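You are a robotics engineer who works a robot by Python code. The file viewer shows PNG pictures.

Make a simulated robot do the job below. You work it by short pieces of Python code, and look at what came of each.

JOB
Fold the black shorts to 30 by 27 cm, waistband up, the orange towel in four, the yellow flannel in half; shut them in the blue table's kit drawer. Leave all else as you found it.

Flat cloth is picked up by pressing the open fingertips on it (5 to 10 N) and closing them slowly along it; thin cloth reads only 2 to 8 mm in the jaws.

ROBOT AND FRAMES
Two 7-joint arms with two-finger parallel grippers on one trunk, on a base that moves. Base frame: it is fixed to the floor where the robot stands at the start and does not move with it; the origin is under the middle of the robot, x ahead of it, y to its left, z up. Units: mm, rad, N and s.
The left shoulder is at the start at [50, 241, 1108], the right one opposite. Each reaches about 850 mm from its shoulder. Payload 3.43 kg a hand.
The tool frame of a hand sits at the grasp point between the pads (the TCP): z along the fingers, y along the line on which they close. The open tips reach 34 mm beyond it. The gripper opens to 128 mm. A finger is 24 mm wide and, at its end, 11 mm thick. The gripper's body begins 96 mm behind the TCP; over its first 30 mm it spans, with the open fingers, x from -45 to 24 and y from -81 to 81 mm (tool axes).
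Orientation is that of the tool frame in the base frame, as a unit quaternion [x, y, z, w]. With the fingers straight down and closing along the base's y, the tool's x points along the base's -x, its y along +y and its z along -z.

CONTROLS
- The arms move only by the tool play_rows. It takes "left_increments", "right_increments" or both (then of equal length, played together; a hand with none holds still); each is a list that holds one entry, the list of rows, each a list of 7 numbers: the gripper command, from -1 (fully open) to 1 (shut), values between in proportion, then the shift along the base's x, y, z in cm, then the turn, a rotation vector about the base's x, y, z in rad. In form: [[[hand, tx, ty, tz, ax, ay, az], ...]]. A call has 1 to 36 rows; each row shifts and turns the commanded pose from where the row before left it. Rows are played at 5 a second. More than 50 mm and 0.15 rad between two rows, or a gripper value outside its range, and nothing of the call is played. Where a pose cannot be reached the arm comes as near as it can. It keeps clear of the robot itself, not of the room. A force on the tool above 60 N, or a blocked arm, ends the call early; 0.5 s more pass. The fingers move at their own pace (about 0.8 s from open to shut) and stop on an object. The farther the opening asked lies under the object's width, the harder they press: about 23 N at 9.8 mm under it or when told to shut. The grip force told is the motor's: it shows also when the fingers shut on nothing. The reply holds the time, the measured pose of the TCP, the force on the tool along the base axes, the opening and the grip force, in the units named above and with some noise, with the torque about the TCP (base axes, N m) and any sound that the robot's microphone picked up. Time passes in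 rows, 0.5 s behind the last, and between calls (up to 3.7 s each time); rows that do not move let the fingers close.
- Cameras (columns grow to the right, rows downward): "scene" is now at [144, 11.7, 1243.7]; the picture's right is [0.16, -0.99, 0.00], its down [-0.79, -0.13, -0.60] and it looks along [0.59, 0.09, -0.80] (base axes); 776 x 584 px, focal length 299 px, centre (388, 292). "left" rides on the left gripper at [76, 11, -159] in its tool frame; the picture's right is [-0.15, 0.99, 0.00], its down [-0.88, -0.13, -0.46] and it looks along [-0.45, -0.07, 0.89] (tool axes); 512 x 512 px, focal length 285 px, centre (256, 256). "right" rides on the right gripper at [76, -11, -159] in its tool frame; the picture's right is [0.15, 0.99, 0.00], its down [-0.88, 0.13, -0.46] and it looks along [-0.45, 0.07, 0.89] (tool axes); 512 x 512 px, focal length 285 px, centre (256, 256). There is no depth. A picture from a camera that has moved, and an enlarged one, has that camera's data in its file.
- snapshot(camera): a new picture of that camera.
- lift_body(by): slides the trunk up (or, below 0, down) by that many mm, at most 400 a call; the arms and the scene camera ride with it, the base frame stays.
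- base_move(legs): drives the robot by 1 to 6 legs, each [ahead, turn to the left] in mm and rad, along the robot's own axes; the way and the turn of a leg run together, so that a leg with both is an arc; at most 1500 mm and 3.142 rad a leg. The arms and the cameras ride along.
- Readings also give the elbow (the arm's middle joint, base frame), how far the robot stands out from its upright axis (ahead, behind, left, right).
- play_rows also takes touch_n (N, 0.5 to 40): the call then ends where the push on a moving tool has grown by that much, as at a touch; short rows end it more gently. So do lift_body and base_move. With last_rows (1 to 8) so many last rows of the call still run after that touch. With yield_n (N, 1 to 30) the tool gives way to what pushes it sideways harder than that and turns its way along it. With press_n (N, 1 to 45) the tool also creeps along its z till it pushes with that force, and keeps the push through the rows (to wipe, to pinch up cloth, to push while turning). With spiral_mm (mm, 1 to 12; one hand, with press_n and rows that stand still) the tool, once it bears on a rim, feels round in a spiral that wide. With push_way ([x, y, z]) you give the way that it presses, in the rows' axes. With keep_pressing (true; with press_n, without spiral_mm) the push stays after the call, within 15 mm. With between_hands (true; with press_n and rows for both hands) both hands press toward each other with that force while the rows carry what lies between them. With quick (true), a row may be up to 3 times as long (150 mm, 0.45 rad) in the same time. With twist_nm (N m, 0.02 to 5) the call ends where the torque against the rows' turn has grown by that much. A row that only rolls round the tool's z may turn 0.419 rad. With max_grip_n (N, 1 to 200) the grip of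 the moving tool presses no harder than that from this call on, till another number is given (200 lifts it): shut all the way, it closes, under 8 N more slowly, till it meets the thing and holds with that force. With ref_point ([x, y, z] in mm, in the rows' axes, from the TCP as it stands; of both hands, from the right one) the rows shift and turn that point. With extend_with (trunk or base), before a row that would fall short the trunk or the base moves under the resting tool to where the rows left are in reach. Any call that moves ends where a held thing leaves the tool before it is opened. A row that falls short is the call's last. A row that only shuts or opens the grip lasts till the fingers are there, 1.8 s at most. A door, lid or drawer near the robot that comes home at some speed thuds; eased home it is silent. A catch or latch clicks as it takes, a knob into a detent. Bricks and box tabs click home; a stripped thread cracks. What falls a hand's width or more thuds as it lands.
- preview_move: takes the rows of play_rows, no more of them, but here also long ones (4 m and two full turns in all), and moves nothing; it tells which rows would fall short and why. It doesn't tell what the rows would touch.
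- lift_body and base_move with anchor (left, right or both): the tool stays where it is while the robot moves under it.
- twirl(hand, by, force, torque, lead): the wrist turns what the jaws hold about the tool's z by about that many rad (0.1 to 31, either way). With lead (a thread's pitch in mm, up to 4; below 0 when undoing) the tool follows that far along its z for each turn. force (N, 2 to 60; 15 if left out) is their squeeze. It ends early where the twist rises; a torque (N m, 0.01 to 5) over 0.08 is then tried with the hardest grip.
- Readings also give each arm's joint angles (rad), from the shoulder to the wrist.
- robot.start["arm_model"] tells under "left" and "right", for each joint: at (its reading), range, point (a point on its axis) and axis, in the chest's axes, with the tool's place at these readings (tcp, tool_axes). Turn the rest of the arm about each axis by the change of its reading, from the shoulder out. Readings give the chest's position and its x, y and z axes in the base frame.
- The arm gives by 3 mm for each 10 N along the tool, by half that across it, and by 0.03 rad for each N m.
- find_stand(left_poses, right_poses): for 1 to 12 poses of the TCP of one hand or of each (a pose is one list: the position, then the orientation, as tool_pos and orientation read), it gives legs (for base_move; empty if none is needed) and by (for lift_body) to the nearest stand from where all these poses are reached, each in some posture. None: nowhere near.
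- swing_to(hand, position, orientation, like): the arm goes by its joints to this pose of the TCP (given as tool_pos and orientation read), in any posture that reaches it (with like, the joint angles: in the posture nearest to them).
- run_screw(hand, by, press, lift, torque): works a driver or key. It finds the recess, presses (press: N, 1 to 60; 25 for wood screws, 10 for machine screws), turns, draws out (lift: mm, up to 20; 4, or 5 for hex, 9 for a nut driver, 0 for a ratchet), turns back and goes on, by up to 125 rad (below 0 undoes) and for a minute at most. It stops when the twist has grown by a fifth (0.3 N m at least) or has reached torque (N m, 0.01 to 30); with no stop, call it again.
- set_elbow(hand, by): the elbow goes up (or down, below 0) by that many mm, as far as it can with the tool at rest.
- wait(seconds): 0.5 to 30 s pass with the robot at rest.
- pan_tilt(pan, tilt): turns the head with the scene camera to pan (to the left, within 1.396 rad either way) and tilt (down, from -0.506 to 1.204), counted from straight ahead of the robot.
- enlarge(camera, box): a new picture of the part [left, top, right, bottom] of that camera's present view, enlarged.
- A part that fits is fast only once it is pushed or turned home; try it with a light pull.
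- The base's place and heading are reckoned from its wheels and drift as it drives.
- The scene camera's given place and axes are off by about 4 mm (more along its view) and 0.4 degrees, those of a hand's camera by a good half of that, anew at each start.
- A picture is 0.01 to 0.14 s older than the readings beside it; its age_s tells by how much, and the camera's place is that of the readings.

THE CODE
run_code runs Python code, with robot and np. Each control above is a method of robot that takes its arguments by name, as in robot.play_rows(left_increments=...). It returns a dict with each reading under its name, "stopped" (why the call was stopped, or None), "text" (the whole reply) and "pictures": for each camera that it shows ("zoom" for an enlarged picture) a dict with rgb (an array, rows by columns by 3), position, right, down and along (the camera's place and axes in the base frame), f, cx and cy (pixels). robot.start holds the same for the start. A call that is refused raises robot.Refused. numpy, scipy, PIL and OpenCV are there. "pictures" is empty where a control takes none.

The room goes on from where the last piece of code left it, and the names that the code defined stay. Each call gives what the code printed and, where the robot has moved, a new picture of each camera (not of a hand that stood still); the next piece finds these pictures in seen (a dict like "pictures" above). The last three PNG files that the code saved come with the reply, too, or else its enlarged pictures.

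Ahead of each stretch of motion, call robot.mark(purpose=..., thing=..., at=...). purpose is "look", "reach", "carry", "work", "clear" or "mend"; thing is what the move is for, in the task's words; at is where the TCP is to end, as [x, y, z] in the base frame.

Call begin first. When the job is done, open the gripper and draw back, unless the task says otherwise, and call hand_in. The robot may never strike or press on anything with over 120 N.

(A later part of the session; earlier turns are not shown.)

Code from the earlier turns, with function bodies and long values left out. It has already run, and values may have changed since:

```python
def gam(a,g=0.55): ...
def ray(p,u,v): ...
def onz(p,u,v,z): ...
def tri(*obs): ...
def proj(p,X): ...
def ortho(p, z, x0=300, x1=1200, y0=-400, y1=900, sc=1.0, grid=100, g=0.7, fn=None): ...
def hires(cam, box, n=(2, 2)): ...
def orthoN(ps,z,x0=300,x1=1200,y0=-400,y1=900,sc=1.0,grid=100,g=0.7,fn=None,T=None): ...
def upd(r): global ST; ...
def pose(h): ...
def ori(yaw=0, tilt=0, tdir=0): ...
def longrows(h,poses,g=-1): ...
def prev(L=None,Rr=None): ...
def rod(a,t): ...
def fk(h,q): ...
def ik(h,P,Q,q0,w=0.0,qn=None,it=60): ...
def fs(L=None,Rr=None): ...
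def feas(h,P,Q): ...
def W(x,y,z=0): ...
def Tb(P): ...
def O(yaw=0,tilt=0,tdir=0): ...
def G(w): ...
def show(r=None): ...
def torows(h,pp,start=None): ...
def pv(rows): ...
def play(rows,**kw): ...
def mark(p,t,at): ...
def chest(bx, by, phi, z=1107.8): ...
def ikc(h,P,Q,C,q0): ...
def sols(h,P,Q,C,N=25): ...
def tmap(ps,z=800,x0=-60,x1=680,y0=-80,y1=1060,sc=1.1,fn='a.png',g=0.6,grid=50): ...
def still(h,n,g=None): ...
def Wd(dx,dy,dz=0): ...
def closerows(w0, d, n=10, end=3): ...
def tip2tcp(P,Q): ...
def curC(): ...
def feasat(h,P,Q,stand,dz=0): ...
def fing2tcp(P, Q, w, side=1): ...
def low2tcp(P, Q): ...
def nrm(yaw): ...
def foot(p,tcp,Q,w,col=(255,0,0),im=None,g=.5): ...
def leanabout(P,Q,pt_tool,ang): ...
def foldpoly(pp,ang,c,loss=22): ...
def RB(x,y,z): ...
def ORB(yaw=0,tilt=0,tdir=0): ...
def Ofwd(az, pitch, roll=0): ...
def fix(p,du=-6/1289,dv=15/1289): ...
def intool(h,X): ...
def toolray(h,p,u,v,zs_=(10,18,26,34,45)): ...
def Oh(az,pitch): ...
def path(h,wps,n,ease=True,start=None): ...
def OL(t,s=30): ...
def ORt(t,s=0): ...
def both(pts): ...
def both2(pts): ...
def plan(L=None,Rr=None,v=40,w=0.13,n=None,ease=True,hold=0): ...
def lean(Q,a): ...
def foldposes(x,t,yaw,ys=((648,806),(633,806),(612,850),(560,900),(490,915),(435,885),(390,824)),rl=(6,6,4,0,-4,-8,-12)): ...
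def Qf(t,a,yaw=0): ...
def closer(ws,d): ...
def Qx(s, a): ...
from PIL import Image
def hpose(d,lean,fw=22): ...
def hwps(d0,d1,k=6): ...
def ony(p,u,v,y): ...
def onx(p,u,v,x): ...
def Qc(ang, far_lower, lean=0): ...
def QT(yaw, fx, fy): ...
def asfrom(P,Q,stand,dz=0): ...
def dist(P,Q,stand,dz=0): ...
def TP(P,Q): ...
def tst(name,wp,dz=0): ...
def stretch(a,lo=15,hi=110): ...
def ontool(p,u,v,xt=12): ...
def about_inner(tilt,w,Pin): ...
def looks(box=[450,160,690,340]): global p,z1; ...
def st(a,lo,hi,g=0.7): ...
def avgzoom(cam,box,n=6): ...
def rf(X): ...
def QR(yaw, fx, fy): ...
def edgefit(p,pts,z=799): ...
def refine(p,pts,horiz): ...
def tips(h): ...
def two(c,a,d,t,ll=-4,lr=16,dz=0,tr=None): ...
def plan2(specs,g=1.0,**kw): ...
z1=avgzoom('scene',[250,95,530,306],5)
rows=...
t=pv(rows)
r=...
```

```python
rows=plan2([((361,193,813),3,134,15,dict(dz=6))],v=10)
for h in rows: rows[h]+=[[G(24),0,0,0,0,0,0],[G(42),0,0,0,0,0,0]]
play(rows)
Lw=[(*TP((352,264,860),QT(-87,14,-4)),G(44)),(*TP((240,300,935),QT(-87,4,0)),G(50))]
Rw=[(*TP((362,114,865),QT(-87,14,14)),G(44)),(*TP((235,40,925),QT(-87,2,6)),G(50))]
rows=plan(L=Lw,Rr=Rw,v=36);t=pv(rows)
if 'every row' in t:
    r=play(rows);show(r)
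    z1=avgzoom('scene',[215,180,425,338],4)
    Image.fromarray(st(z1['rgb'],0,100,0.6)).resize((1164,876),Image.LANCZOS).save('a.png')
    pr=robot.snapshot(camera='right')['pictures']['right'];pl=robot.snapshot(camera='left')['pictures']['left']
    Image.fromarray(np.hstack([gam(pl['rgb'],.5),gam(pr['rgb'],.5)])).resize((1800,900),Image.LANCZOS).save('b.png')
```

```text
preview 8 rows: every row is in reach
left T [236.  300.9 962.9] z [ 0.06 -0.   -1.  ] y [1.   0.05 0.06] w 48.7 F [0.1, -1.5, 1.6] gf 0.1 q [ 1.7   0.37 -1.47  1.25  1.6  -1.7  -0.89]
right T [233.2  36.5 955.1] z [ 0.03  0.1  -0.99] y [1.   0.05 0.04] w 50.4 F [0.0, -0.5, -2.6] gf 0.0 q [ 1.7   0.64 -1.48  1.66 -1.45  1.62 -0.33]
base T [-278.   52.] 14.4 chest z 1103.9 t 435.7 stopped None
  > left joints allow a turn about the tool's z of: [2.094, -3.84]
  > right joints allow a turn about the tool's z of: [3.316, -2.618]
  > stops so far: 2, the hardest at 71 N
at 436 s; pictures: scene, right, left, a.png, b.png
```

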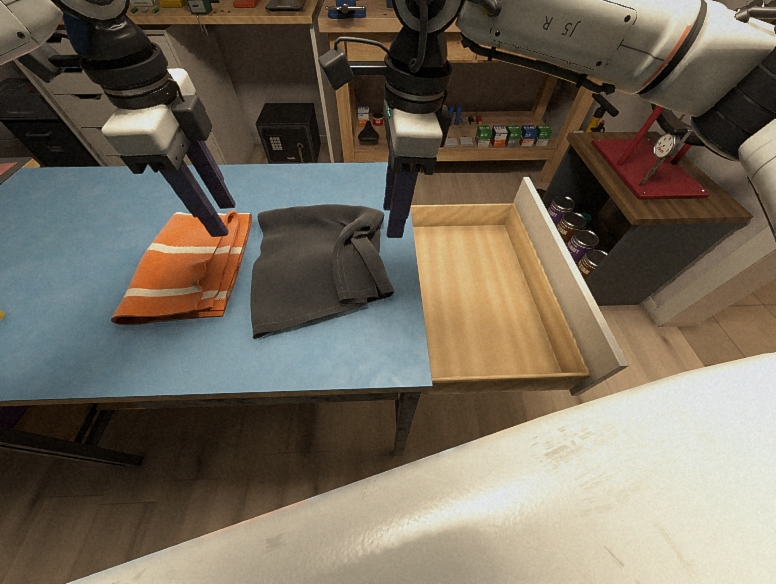

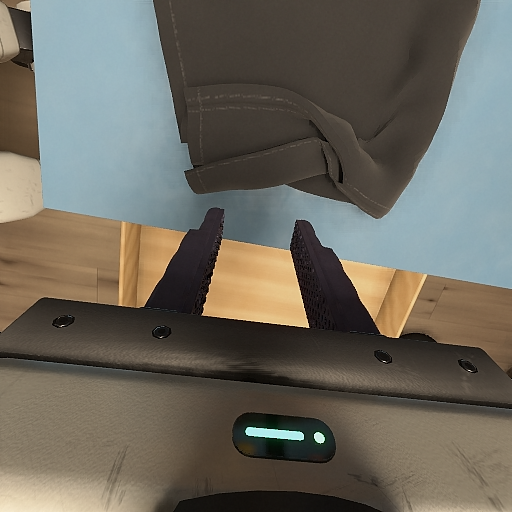

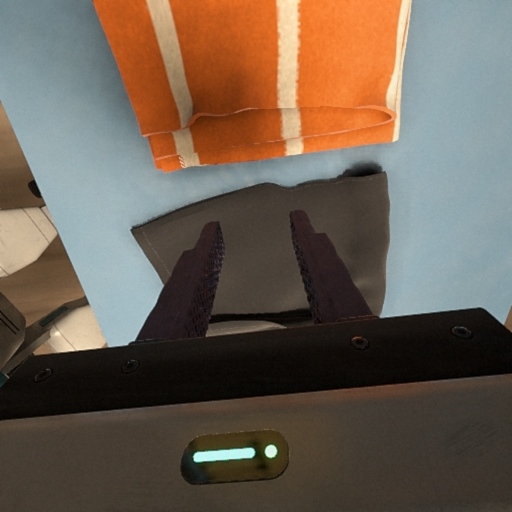

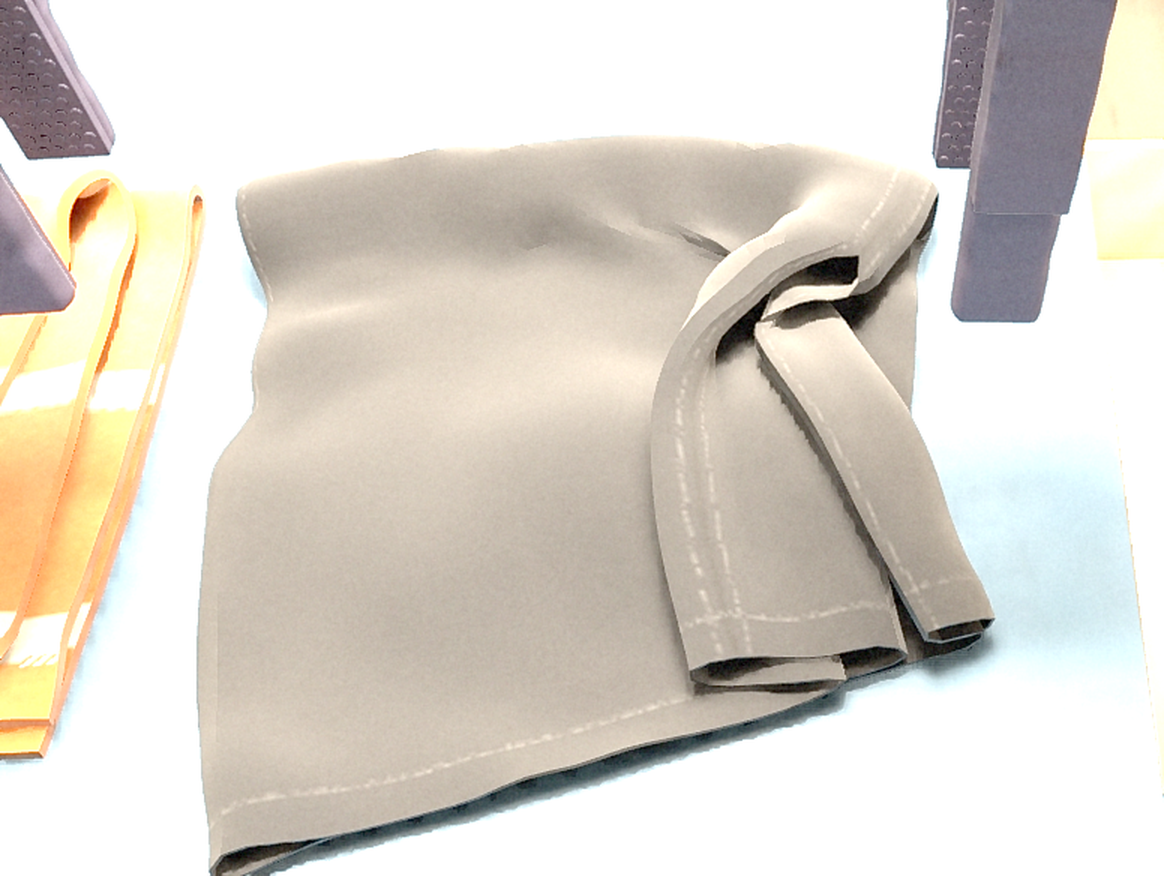

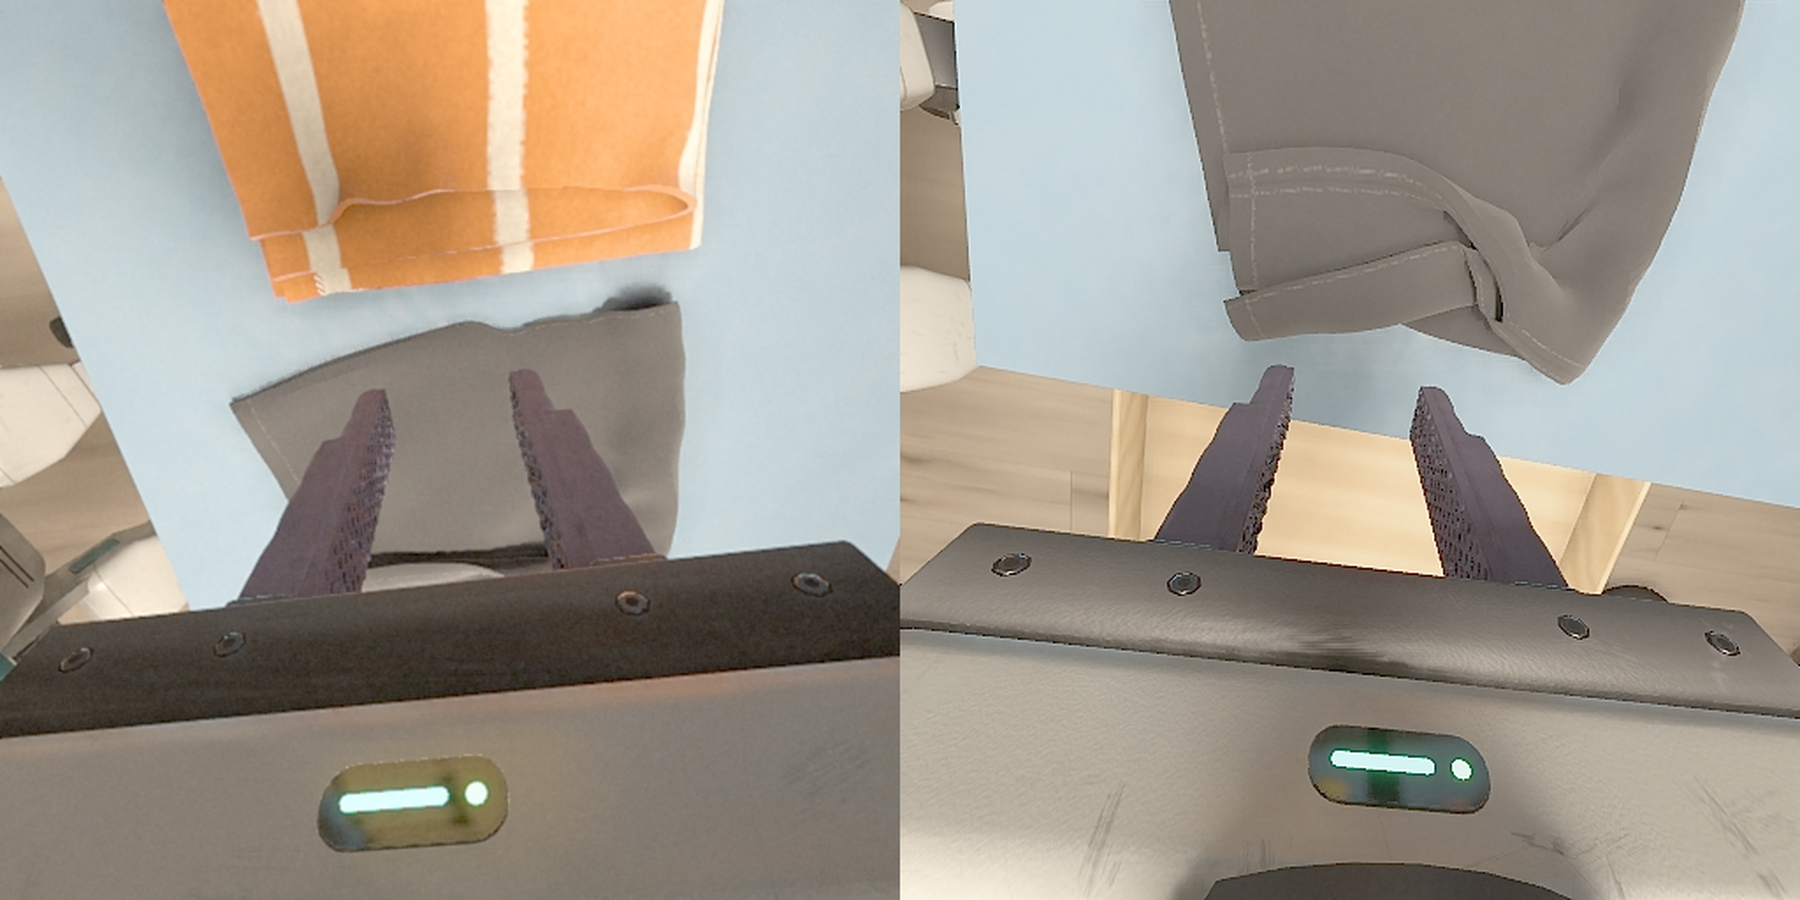

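```python
zr=avgzoom('right',[160,50,400,230],2)
Image.fromarray(st(zr['rgb'],20,130,0.8)).resize((1200,1200),Image.LANCZOS).save('a.png')
z1f=fix(z1);k1=776/1164;k2=512/900
pts={'upper tip':((693,670),(1225-900,155)),'upper fold':((905,655),(1238-900,290)),'lower tip':((928,638),(1224-900,301)),'lower fold':((994,622),(1243-900,340)),'lower flap top':((757,325),(1463-900,242)),'crotch':((858,258),(1502-900,318)),'crease L':((936,190),(1566-900,383)),'base hem end':((843,685),(1219-900,251)),'upper stitch x':((705,622),(1252-900,170))}
for n,(a,b) in pts.items():
    X,e=tri((z1f,a[0]*k1,a[1]*k1),(pr,b[0]*k2,b[1]*k2));print(n,Tb(X).round(),e)
for n,(a,b) in {'hem R':((212,870),(231,403)),'crease R':((240,190),(677,302))}.items():
    X,e=tri((z1f,a[0]*k1,a[1]*k1),(pl,b[0]*k2,b[1]*k2));print(n,Tb(X).round(),e)
tmap([fix(dict(z1,rgb=z1['rgb'].astype(np.uint8)))],z=812,x0=60,x1=460,y0=-40,y1=380,sc=2.4,fn='b.png',g=0.5)
```

```text
upper tip [155. 132. 820.] [np.float64(0.1), np.float64(0.1)]
upper fold [167.  66. 807.] [np.float64(0.8), np.float64(0.8)]
lower tip [163.  59. 822.] [np.float64(0.2), np.float64(0.2)]
lower fold [175.  38. 813.] [np.float64(0.2), np.float64(0.2)]
lower flap top [284. 114. 840.] [np.float64(0.7), np.float64(0.7)]
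crotch [317.  80. 840.] [np.float64(1.5), np.float64(1.5)]
crease L [377.  50. 820.] [np.float64(0.8), np.float64(0.8)]
base hem end [155.  85. 810.] [np.float64(0.9), np.float64(0.9)]
upper stitch x [170. 128. 825.] [np.float64(0.4), np.float64(0.4)]
hem R [ 99. 270. 808.] [np.float64(0.9), np.float64(0.9)]
crease R [378. 310. 830.] [np.float64(1.8), np.float64(1.8)]
at 436 s; pictures: a.png, b.png
```

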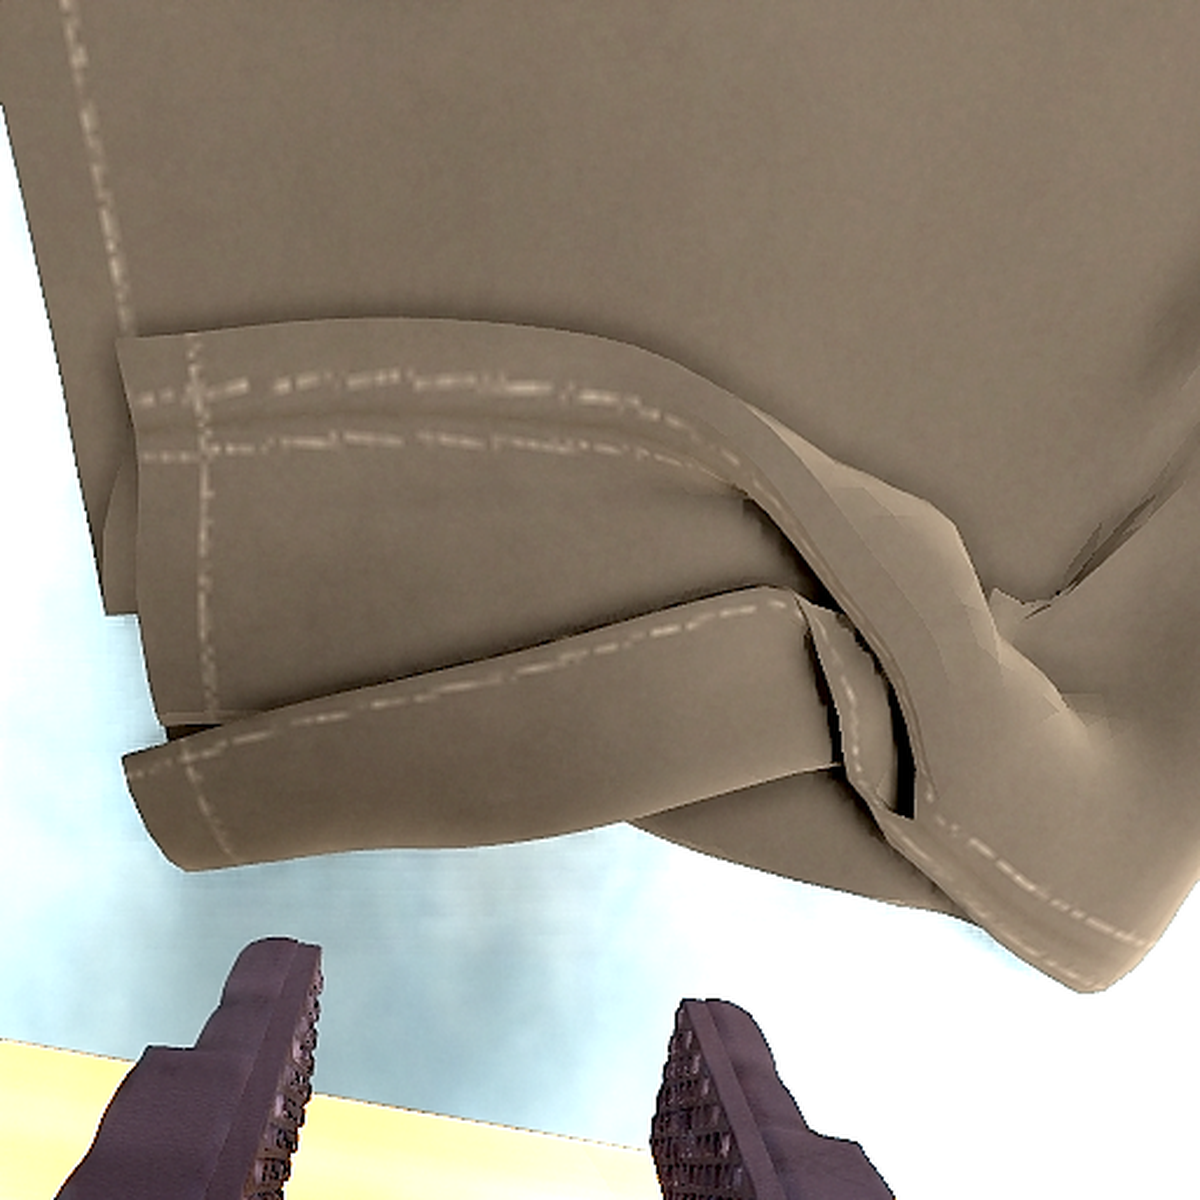

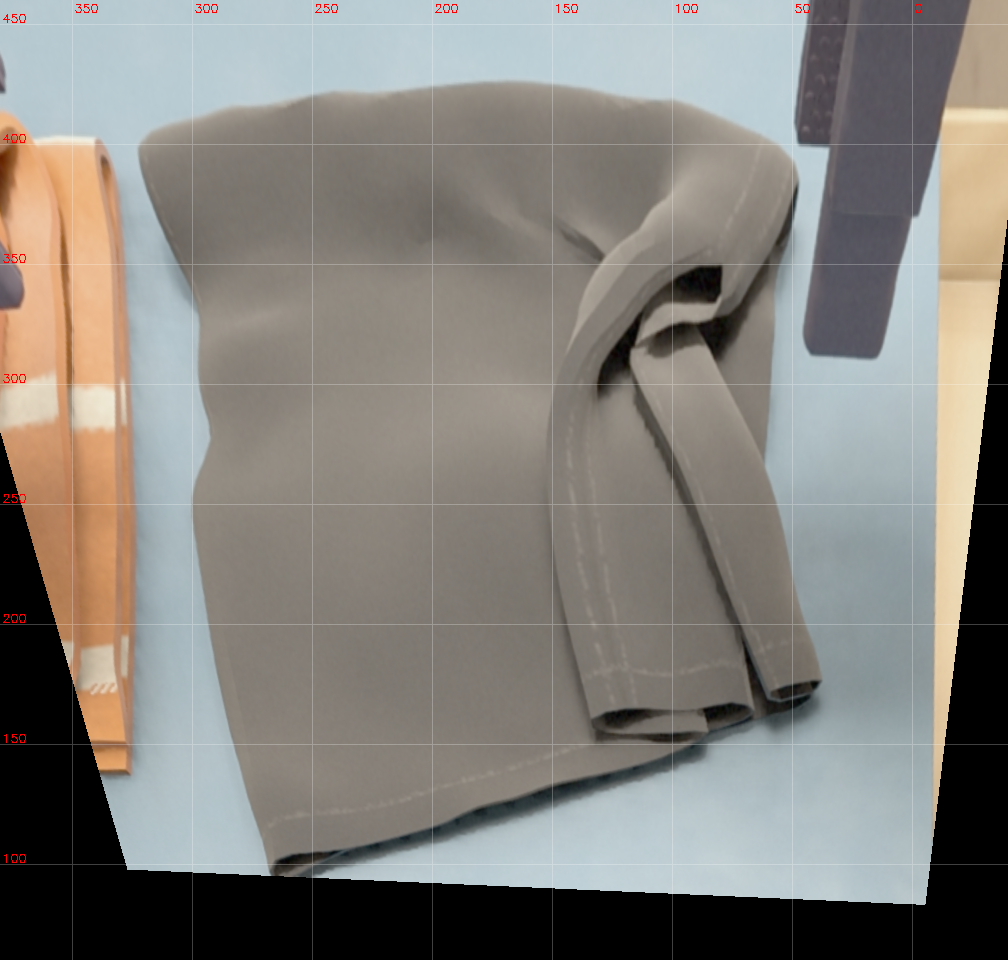

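```python
QLh=QT(-73,8.5,-8.5);TLh=np.array([119.,246.])
QRf=QT(13,0,0);TRf=np.array([172.,126.])
rows=plan(L=[(*TP((*(TLh+[-6,6]),845),QLh),G(40))],Rr=[(*TP((200,60,895),QT(-30,0,4)),G(42)),(*TP((*(TRf+[0,-6]),858),QRf),G(36))],v=34,w=0.148)
t=pv(rows)
if 'every row' in t:
    mark('mend','black shorts',TP((*TRf,807),QRf)[0])
    r=play(rows);show(r)
    pl=robot.snapshot(camera='left')['pictures']['left'];pr=robot.snapshot(camera='right')['pictures']['right']
    a=foot(pl,TP((*TLh,803),QLh)[0],QLh,39);b=foot(pr,TP((*TRf,815),QRf)[0],QRf,35)
    Image.fromarray(np.hstack([a,b])).resize((1800,900),Image.LANCZOS).save('a.png')
```

```text
preview 16 rows: every row is in reach
left T [107.9 256.  877.5] z [ 0.14 -0.15 -0.98] y [0.95 0.3  0.09] w 39.6 F [-0.8, -0.1, 1.7] gf 0.1 q [ 1.51  0.7  -1.48  2.    1.5  -1.44 -0.23]
right T [172.2 119.4 891.5] z [-0.01 -0.   -1.  ] y [-0.22  0.97  0.  ] w 37.2 F [0.4, -0.8, -1.4] gf 0.1 q [ 1.6   0.35 -1.53  1.63 -1.54  1.62 -1.83]
base T [-278.   52.] 14.4 chest z 1102.8 t 440.3 stopped None
  > left joints allow a turn about the tool's z of: [2.618, -3.142]
  > right joints allow a turn about the tool's z of: [4.887, -1.047]
  > stops so far: 2, the hardest at 71 N
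at 440 s; pictures: scene, right, left, a.png
```

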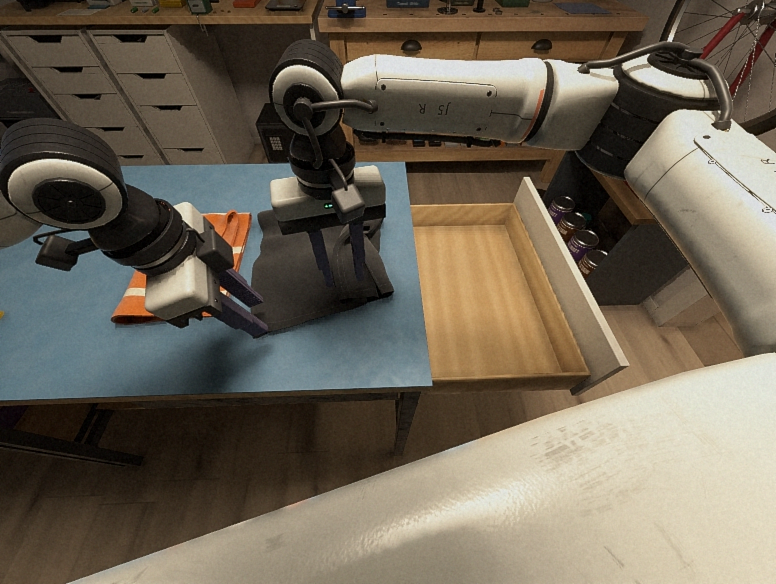

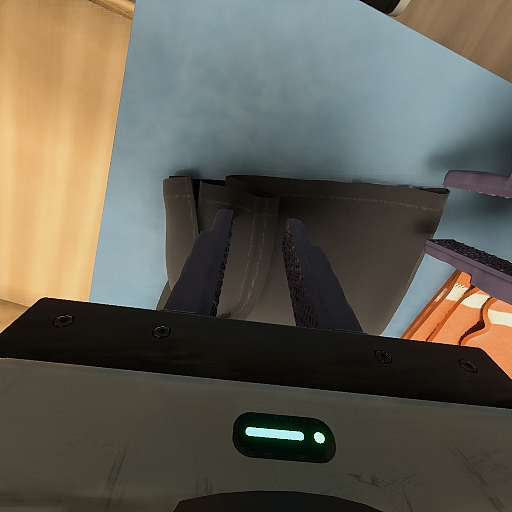

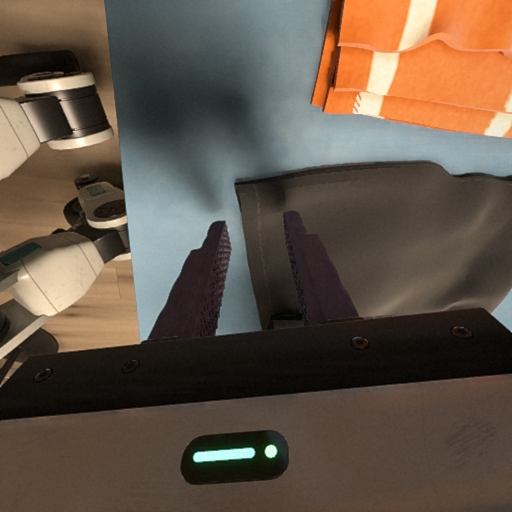

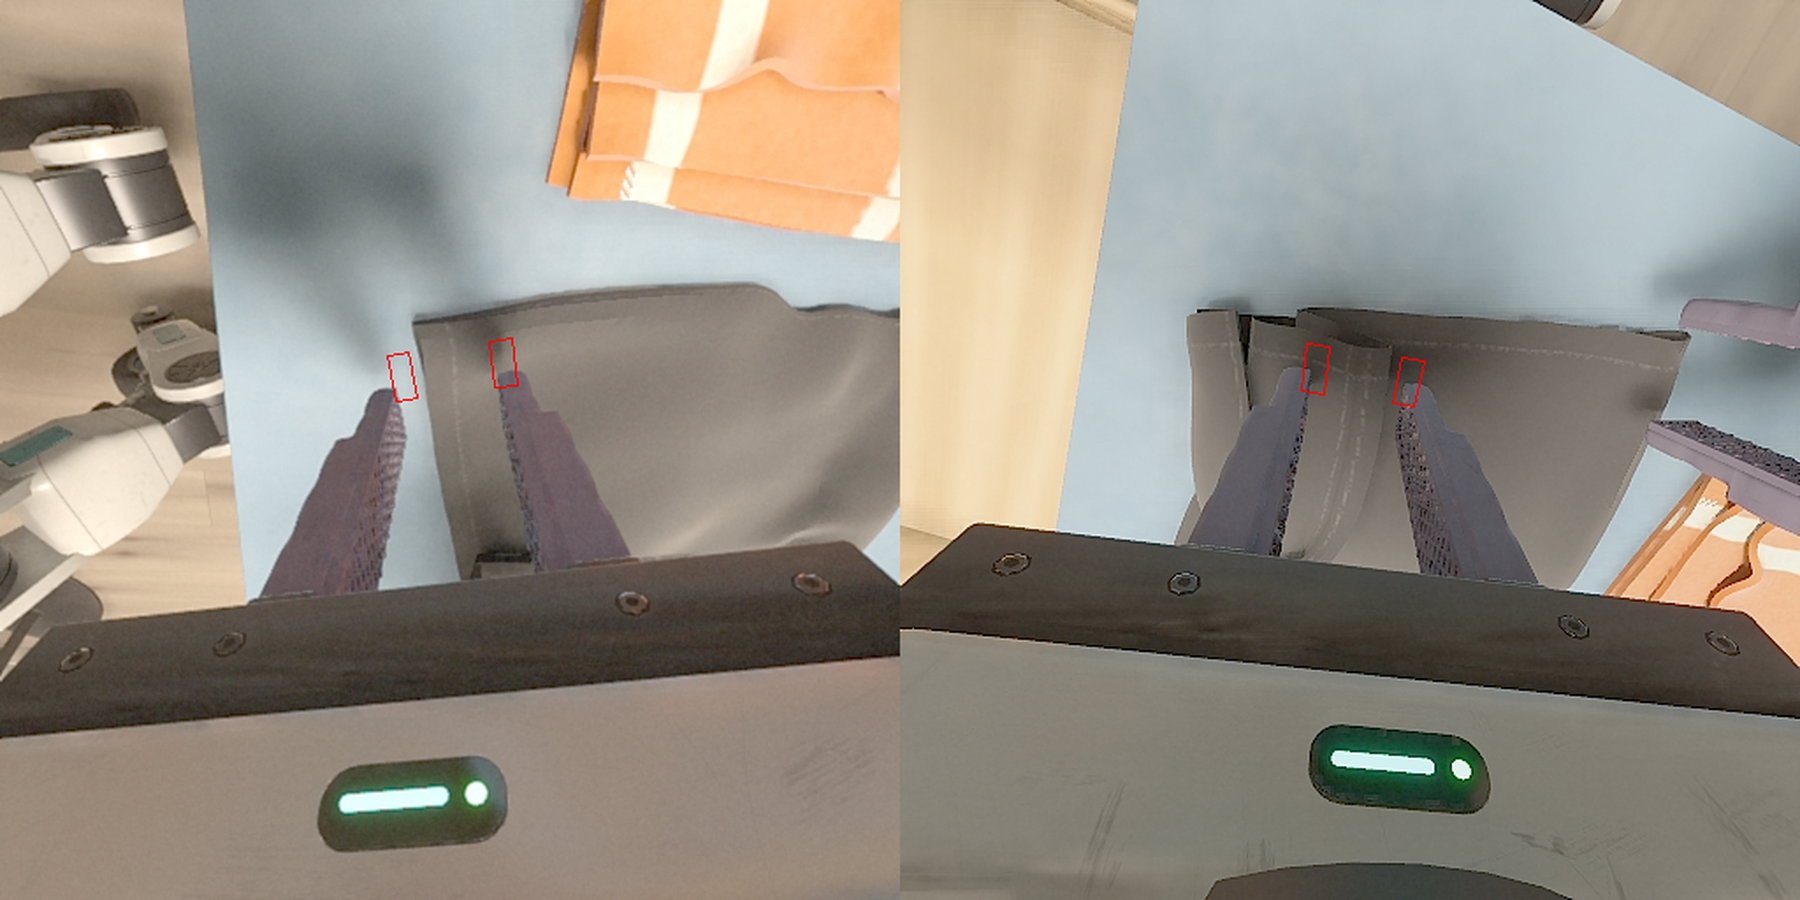

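```python
r=play(plan(L=[(*TP((*TLh,811),QLh),G(40))],Rr=[(*TP((*TRf,816),QRf),G(36))],v=15))
r=play({'left':still('left',5),'right':still('right',5)},press_n=6);print(tips('left'),tips('right'))
rl=closer([39,34,28,22,16,10,4],(0.957*15,0.29*15))
r=play({'left':rl},press_n=8)
rr_=closer([35,30,25,20,15,10,4],(0.225*13,-0.974*13))
r=play({'right':rr_},press_n=5);show(r);print(tips('left'),tips('right'))
zl=robot.enlarge(camera='left',box=[170,130,350,310])['pictures']['zoom'];zr=robot.enlarge(camera='right',box=[170,130,350,310])['pictures']['zoom']
Image.fromarray(np.hstack([gam(zl['rgb'],.5),gam(zr['rgb'],.5)])).resize((1600,800),Image.LANCZOS).save('a.png')
```

```text
[[138.6, 252.0, 809.9], [101.1, 240.0, 806.0]] [[168.0, 144.3, 807.9], [176.1, 109.1, 808.1]]
left T [129.6 253.2 838.2] z [ 0.15 -0.15 -0.98] y [0.95 0.3  0.1 ] w 10.8 F [-1.9, -0.6, 6.8] gf 22.7 q [ 1.43  0.66 -1.52  1.91  1.41 -1.37 -0.28]
right T [174.7 115.5 841.9] z [ 0.01  0.01 -1.  ] y [-0.23  0.97  0.01] w 9.4 F [-1.0, 3.4, 5.1] gf 23.2 q [ 1.52  0.37 -1.58  1.65 -1.63  1.53 -1.84]
base T [-278.   52.] 14.4 chest z 1102.8 t 448.3 stopped None
  > right joints allow a turn about the tool's z of: [4.887, -1.047]
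  > stops so far: 2, the hardest at 71 N
[[139.8, 249.8, 805.5], [129.6, 246.5, 804.4]] [[173.9, 120.3, 807.9], [176.1, 111.2, 807.9]]
at 449 s; pictures: scene, right, left, a.png
```

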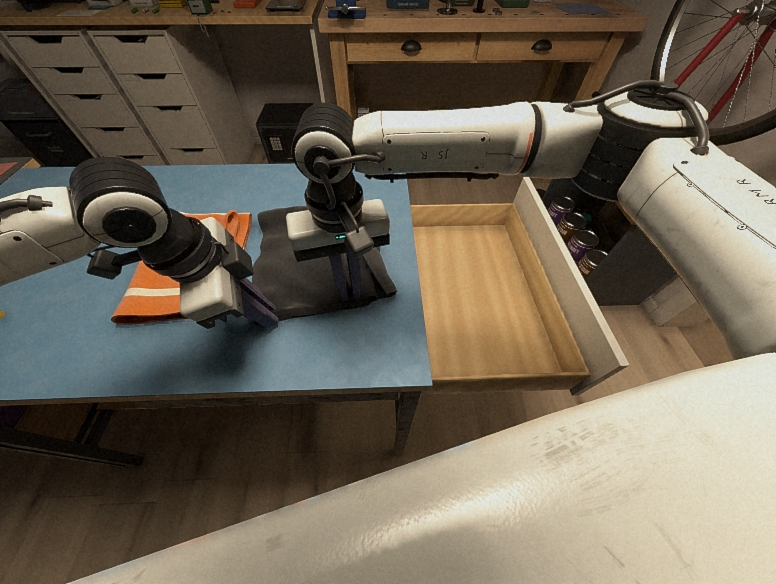

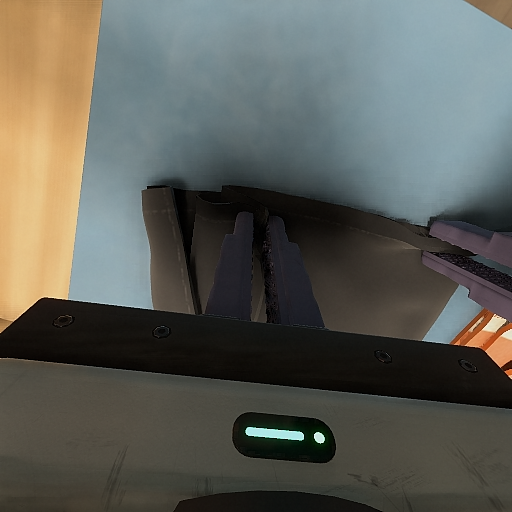

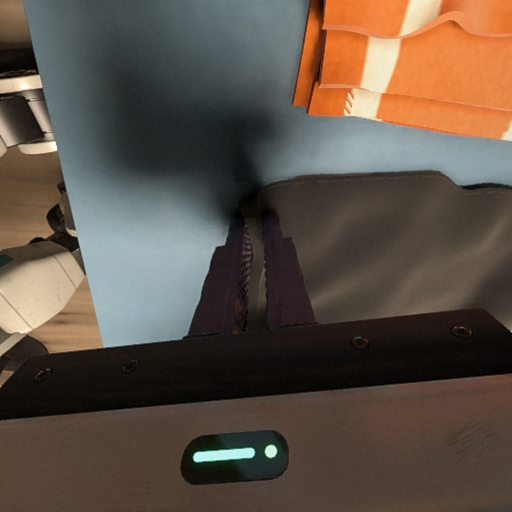

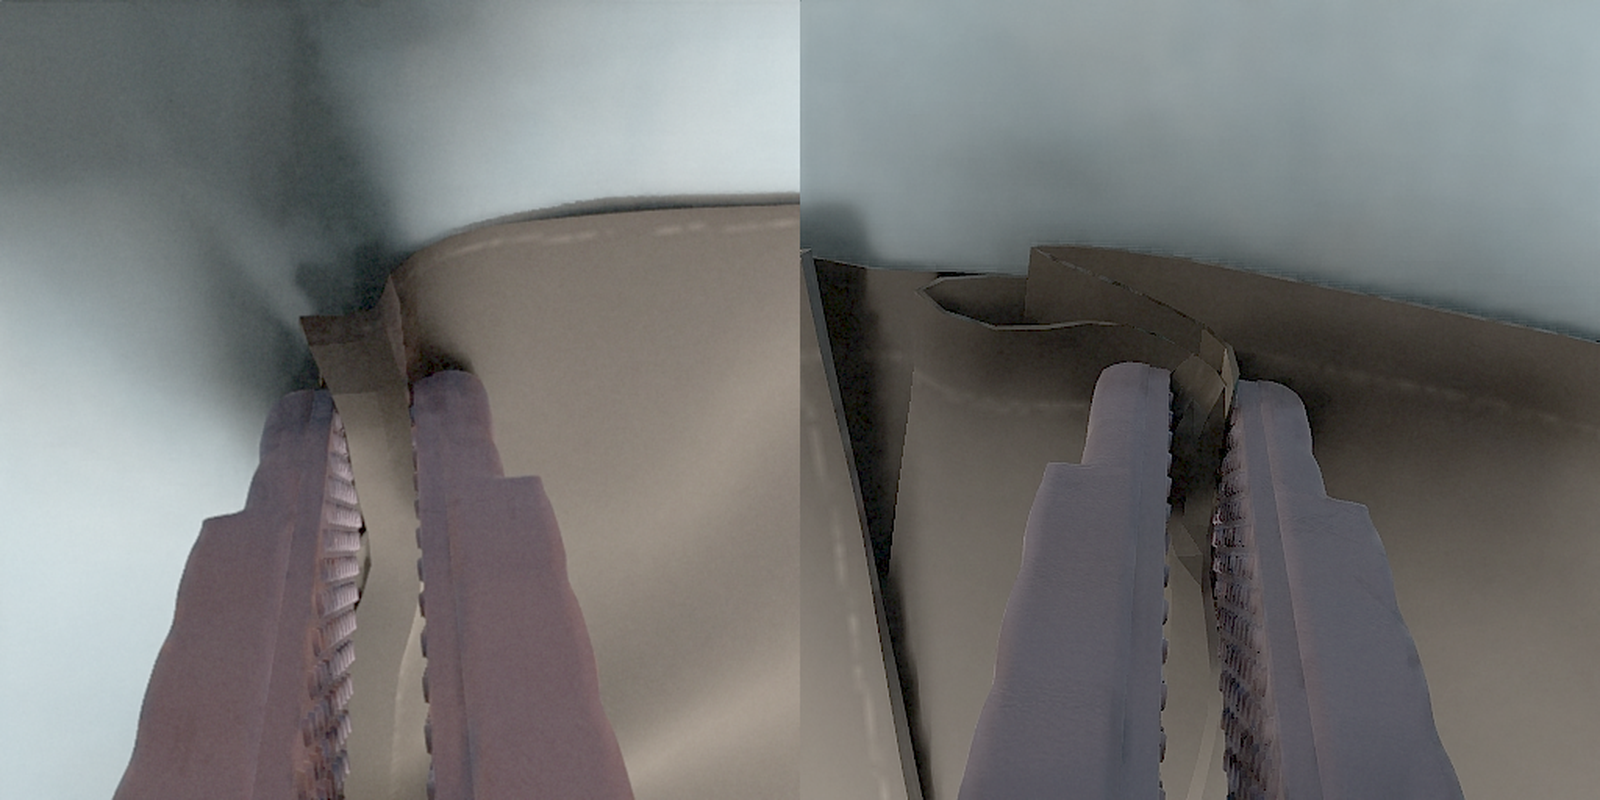

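```python
wp=[((173,104,845),QT(13,0,0)),((163,68,872),QT(8,0,-6)),((148,38,850),QT(2,0,-4)),((144,30,822),QT(0,0,6))]
rows=plan(Rr=[(*TP(P,Q),1.0) for P,Q in wp],v=18)
t=pv(rows)
def look3(box=[215,180,425,338]):
    global z1,pr,pl
    z1=avgzoom('scene',box,3)
    Image.fromarray(st(z1['rgb'],0,100,0.6)).resize((1164,876),Image.LANCZOS).save('a.png')
    pr=robot.snapshot(camera='right')['pictures']['right'];pl=robot.snapshot(camera='left')['pictures']['left']
    Image.fromarray(np.hstack([gam(pl['rgb'],.5),gam(pr['rgb'],.5)])).resize((1800,900),Image.LANCZOS).save('b.png')
if 'every row' in t:
    r=play(rows);show(r);look3([235,185,445,343])
```

```text
preview 16 rows: every row is in reach
left T [130.1 252.5 838.2] z [ 0.15 -0.15 -0.98] y [0.95 0.3  0.1 ] w 10.8 F [-1.1, -2.0, 6.2] gf 23.0 q [ 1.43  0.66 -1.51  1.91  1.41 -1.37 -0.28]
right T [144.1  25.8 853.6] z [-0.    0.1  -0.99] y [0.   0.99 0.1 ] w 3.4 F [1.0, 3.8, -1.0] gf 10.9 q [ 1.5   0.74 -1.53  2.03 -1.62  1.48 -1.6 ]
base T [-278.   52.] 14.4 chest z 1102.8 t 452.4 stopped None
  > right joints allow a turn about the tool's z of: [4.538, -1.396]
  > stops so far: 2, the hardest at 71 N
at 452 s; pictures: scene, right, a.png, b.png
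```

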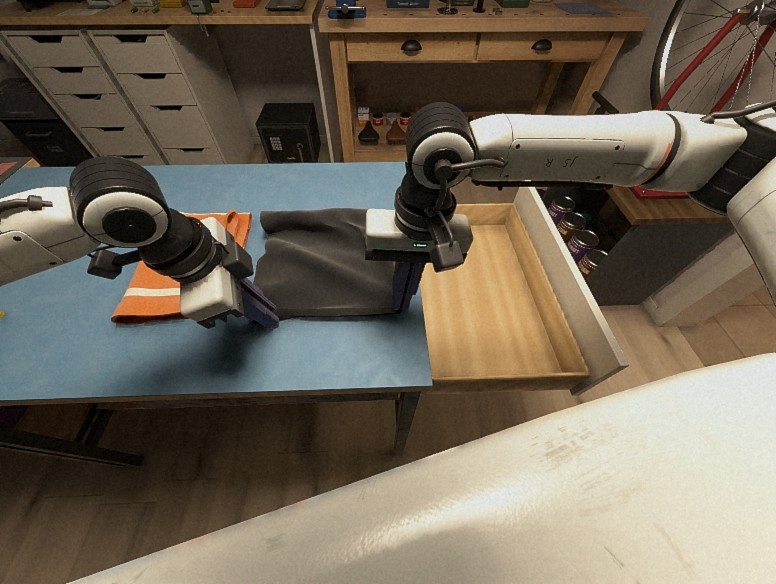

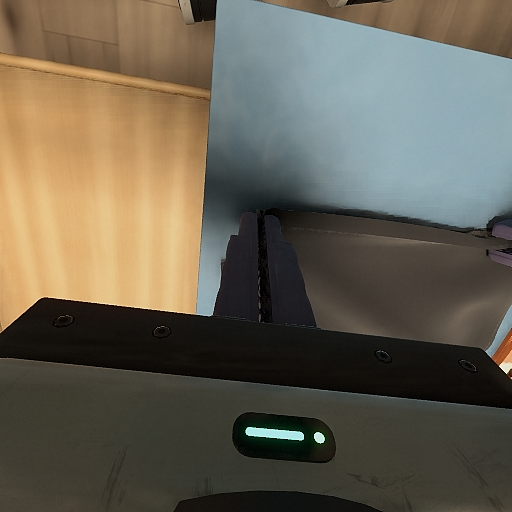

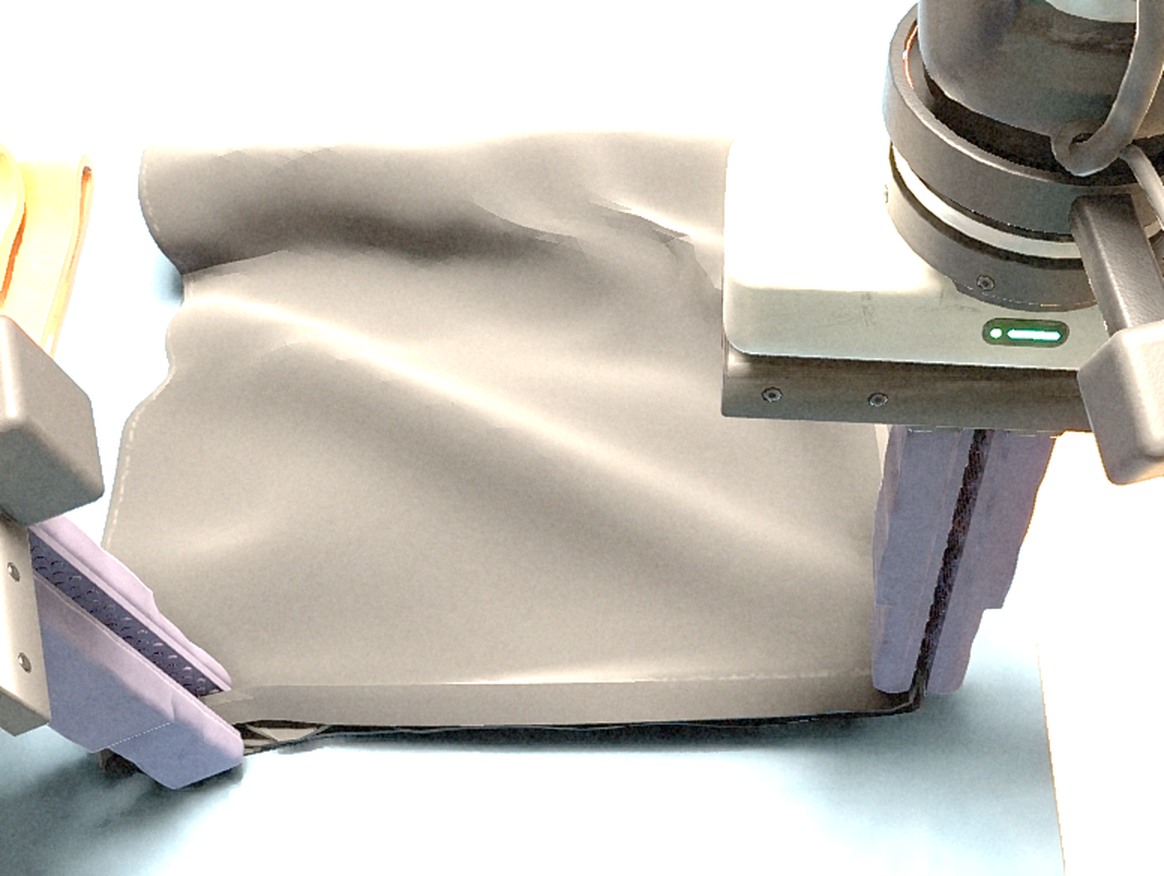

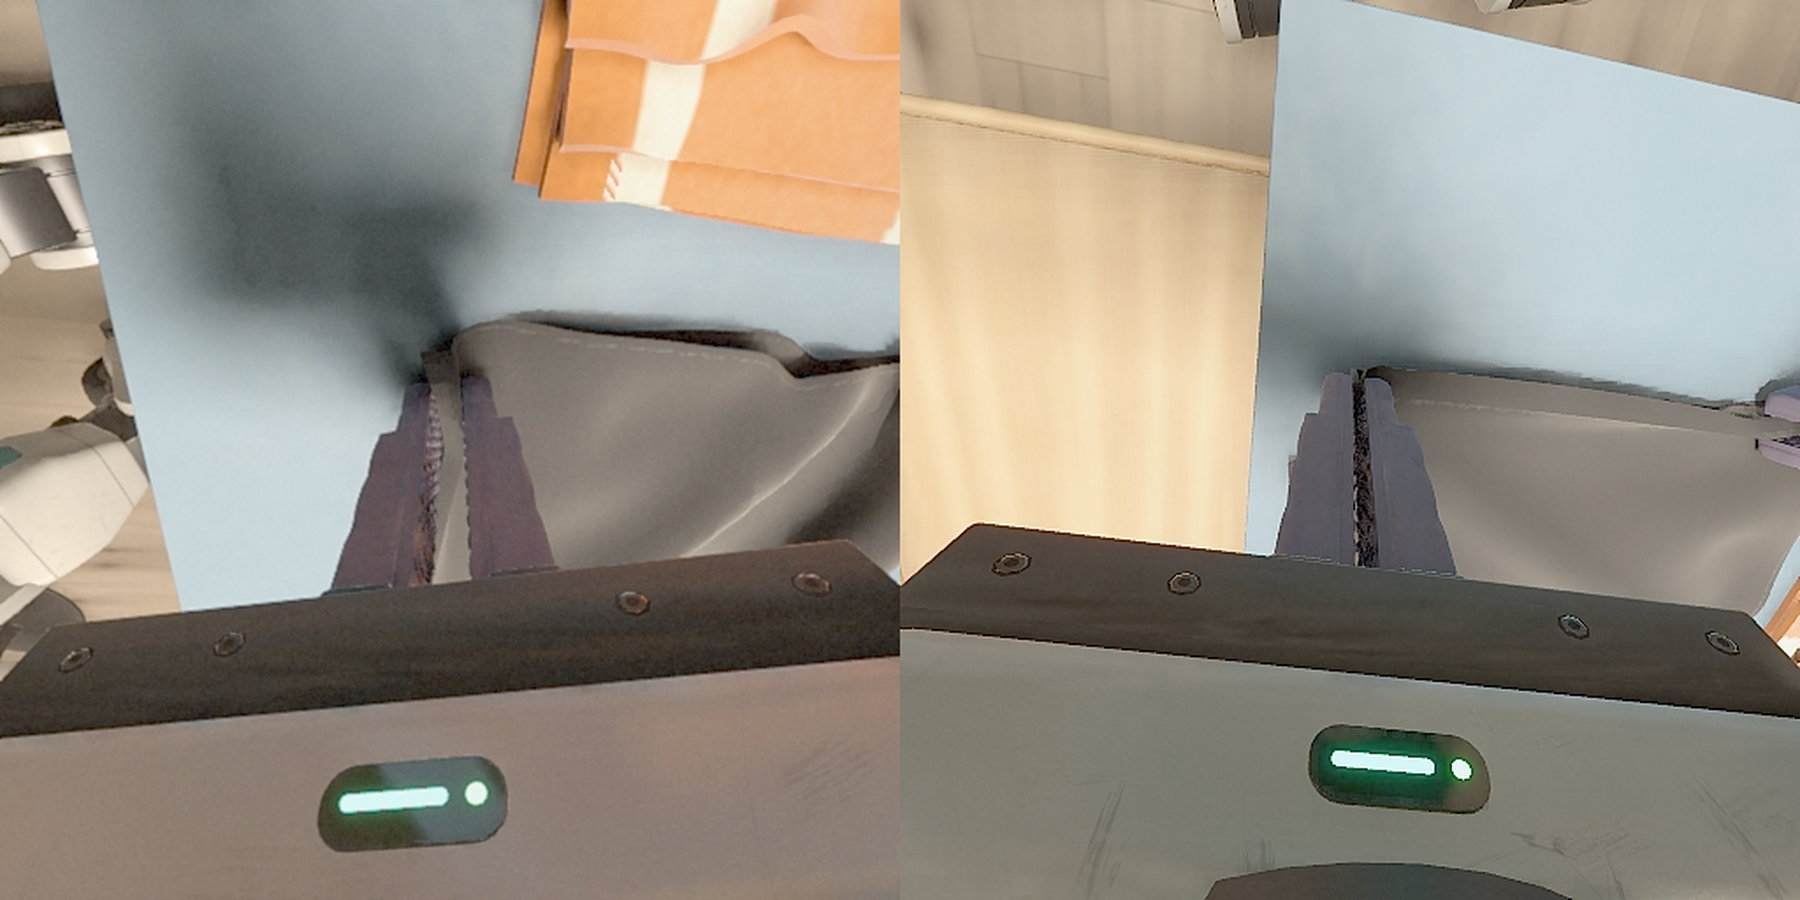

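```python
rows=plan(Rr=[(*TP((144,32,812),QT(0,0,6)),1.0)],v=10)
rows['right']+=[[G(14),0,0,0,0,0,0],[G(26),0,0,0,0,0,0]]
play(rows)
rows=plan(Rr=[(*TP((142,26,850),QT(-8,0,6)),G(30)),(*TP((120,10,885),QT(-90,8,8)),G(40))],v=30,w=0.148);t=pv(rows)
if 'every row' in t:
    r=play(rows);show(r);look3([235,185,445,343])
```

```text
preview 14 rows: every row is in reach
left T [130.1 253.  838.2] z [ 0.15 -0.15 -0.98] y [0.95 0.3  0.1 ] w 10.8 F [-1.1, -0.8, 7.0] gf 22.7 q [ 1.43  0.66 -1.51  1.91  1.41 -1.37 -0.28]
right T [115.2   5.3 917.9] z [ 0.14  0.13 -0.98] y [ 0.99 -0.01  0.14] w 37.9 F [0.2, -1.9, -1.4] gf 0.0 q [ 1.64  0.84 -1.46  2.28 -1.59  1.54  0.13]
base T [-278.   52.] 14.4 chest z 1102.5 t 461.9 stopped None
  > right joints allow a turn about the tool's z of: [2.793, -3.142]
  > stops so far: 2, the hardest at 71 N
at 462 s; pictures: scene, right, a.png, b.png
```

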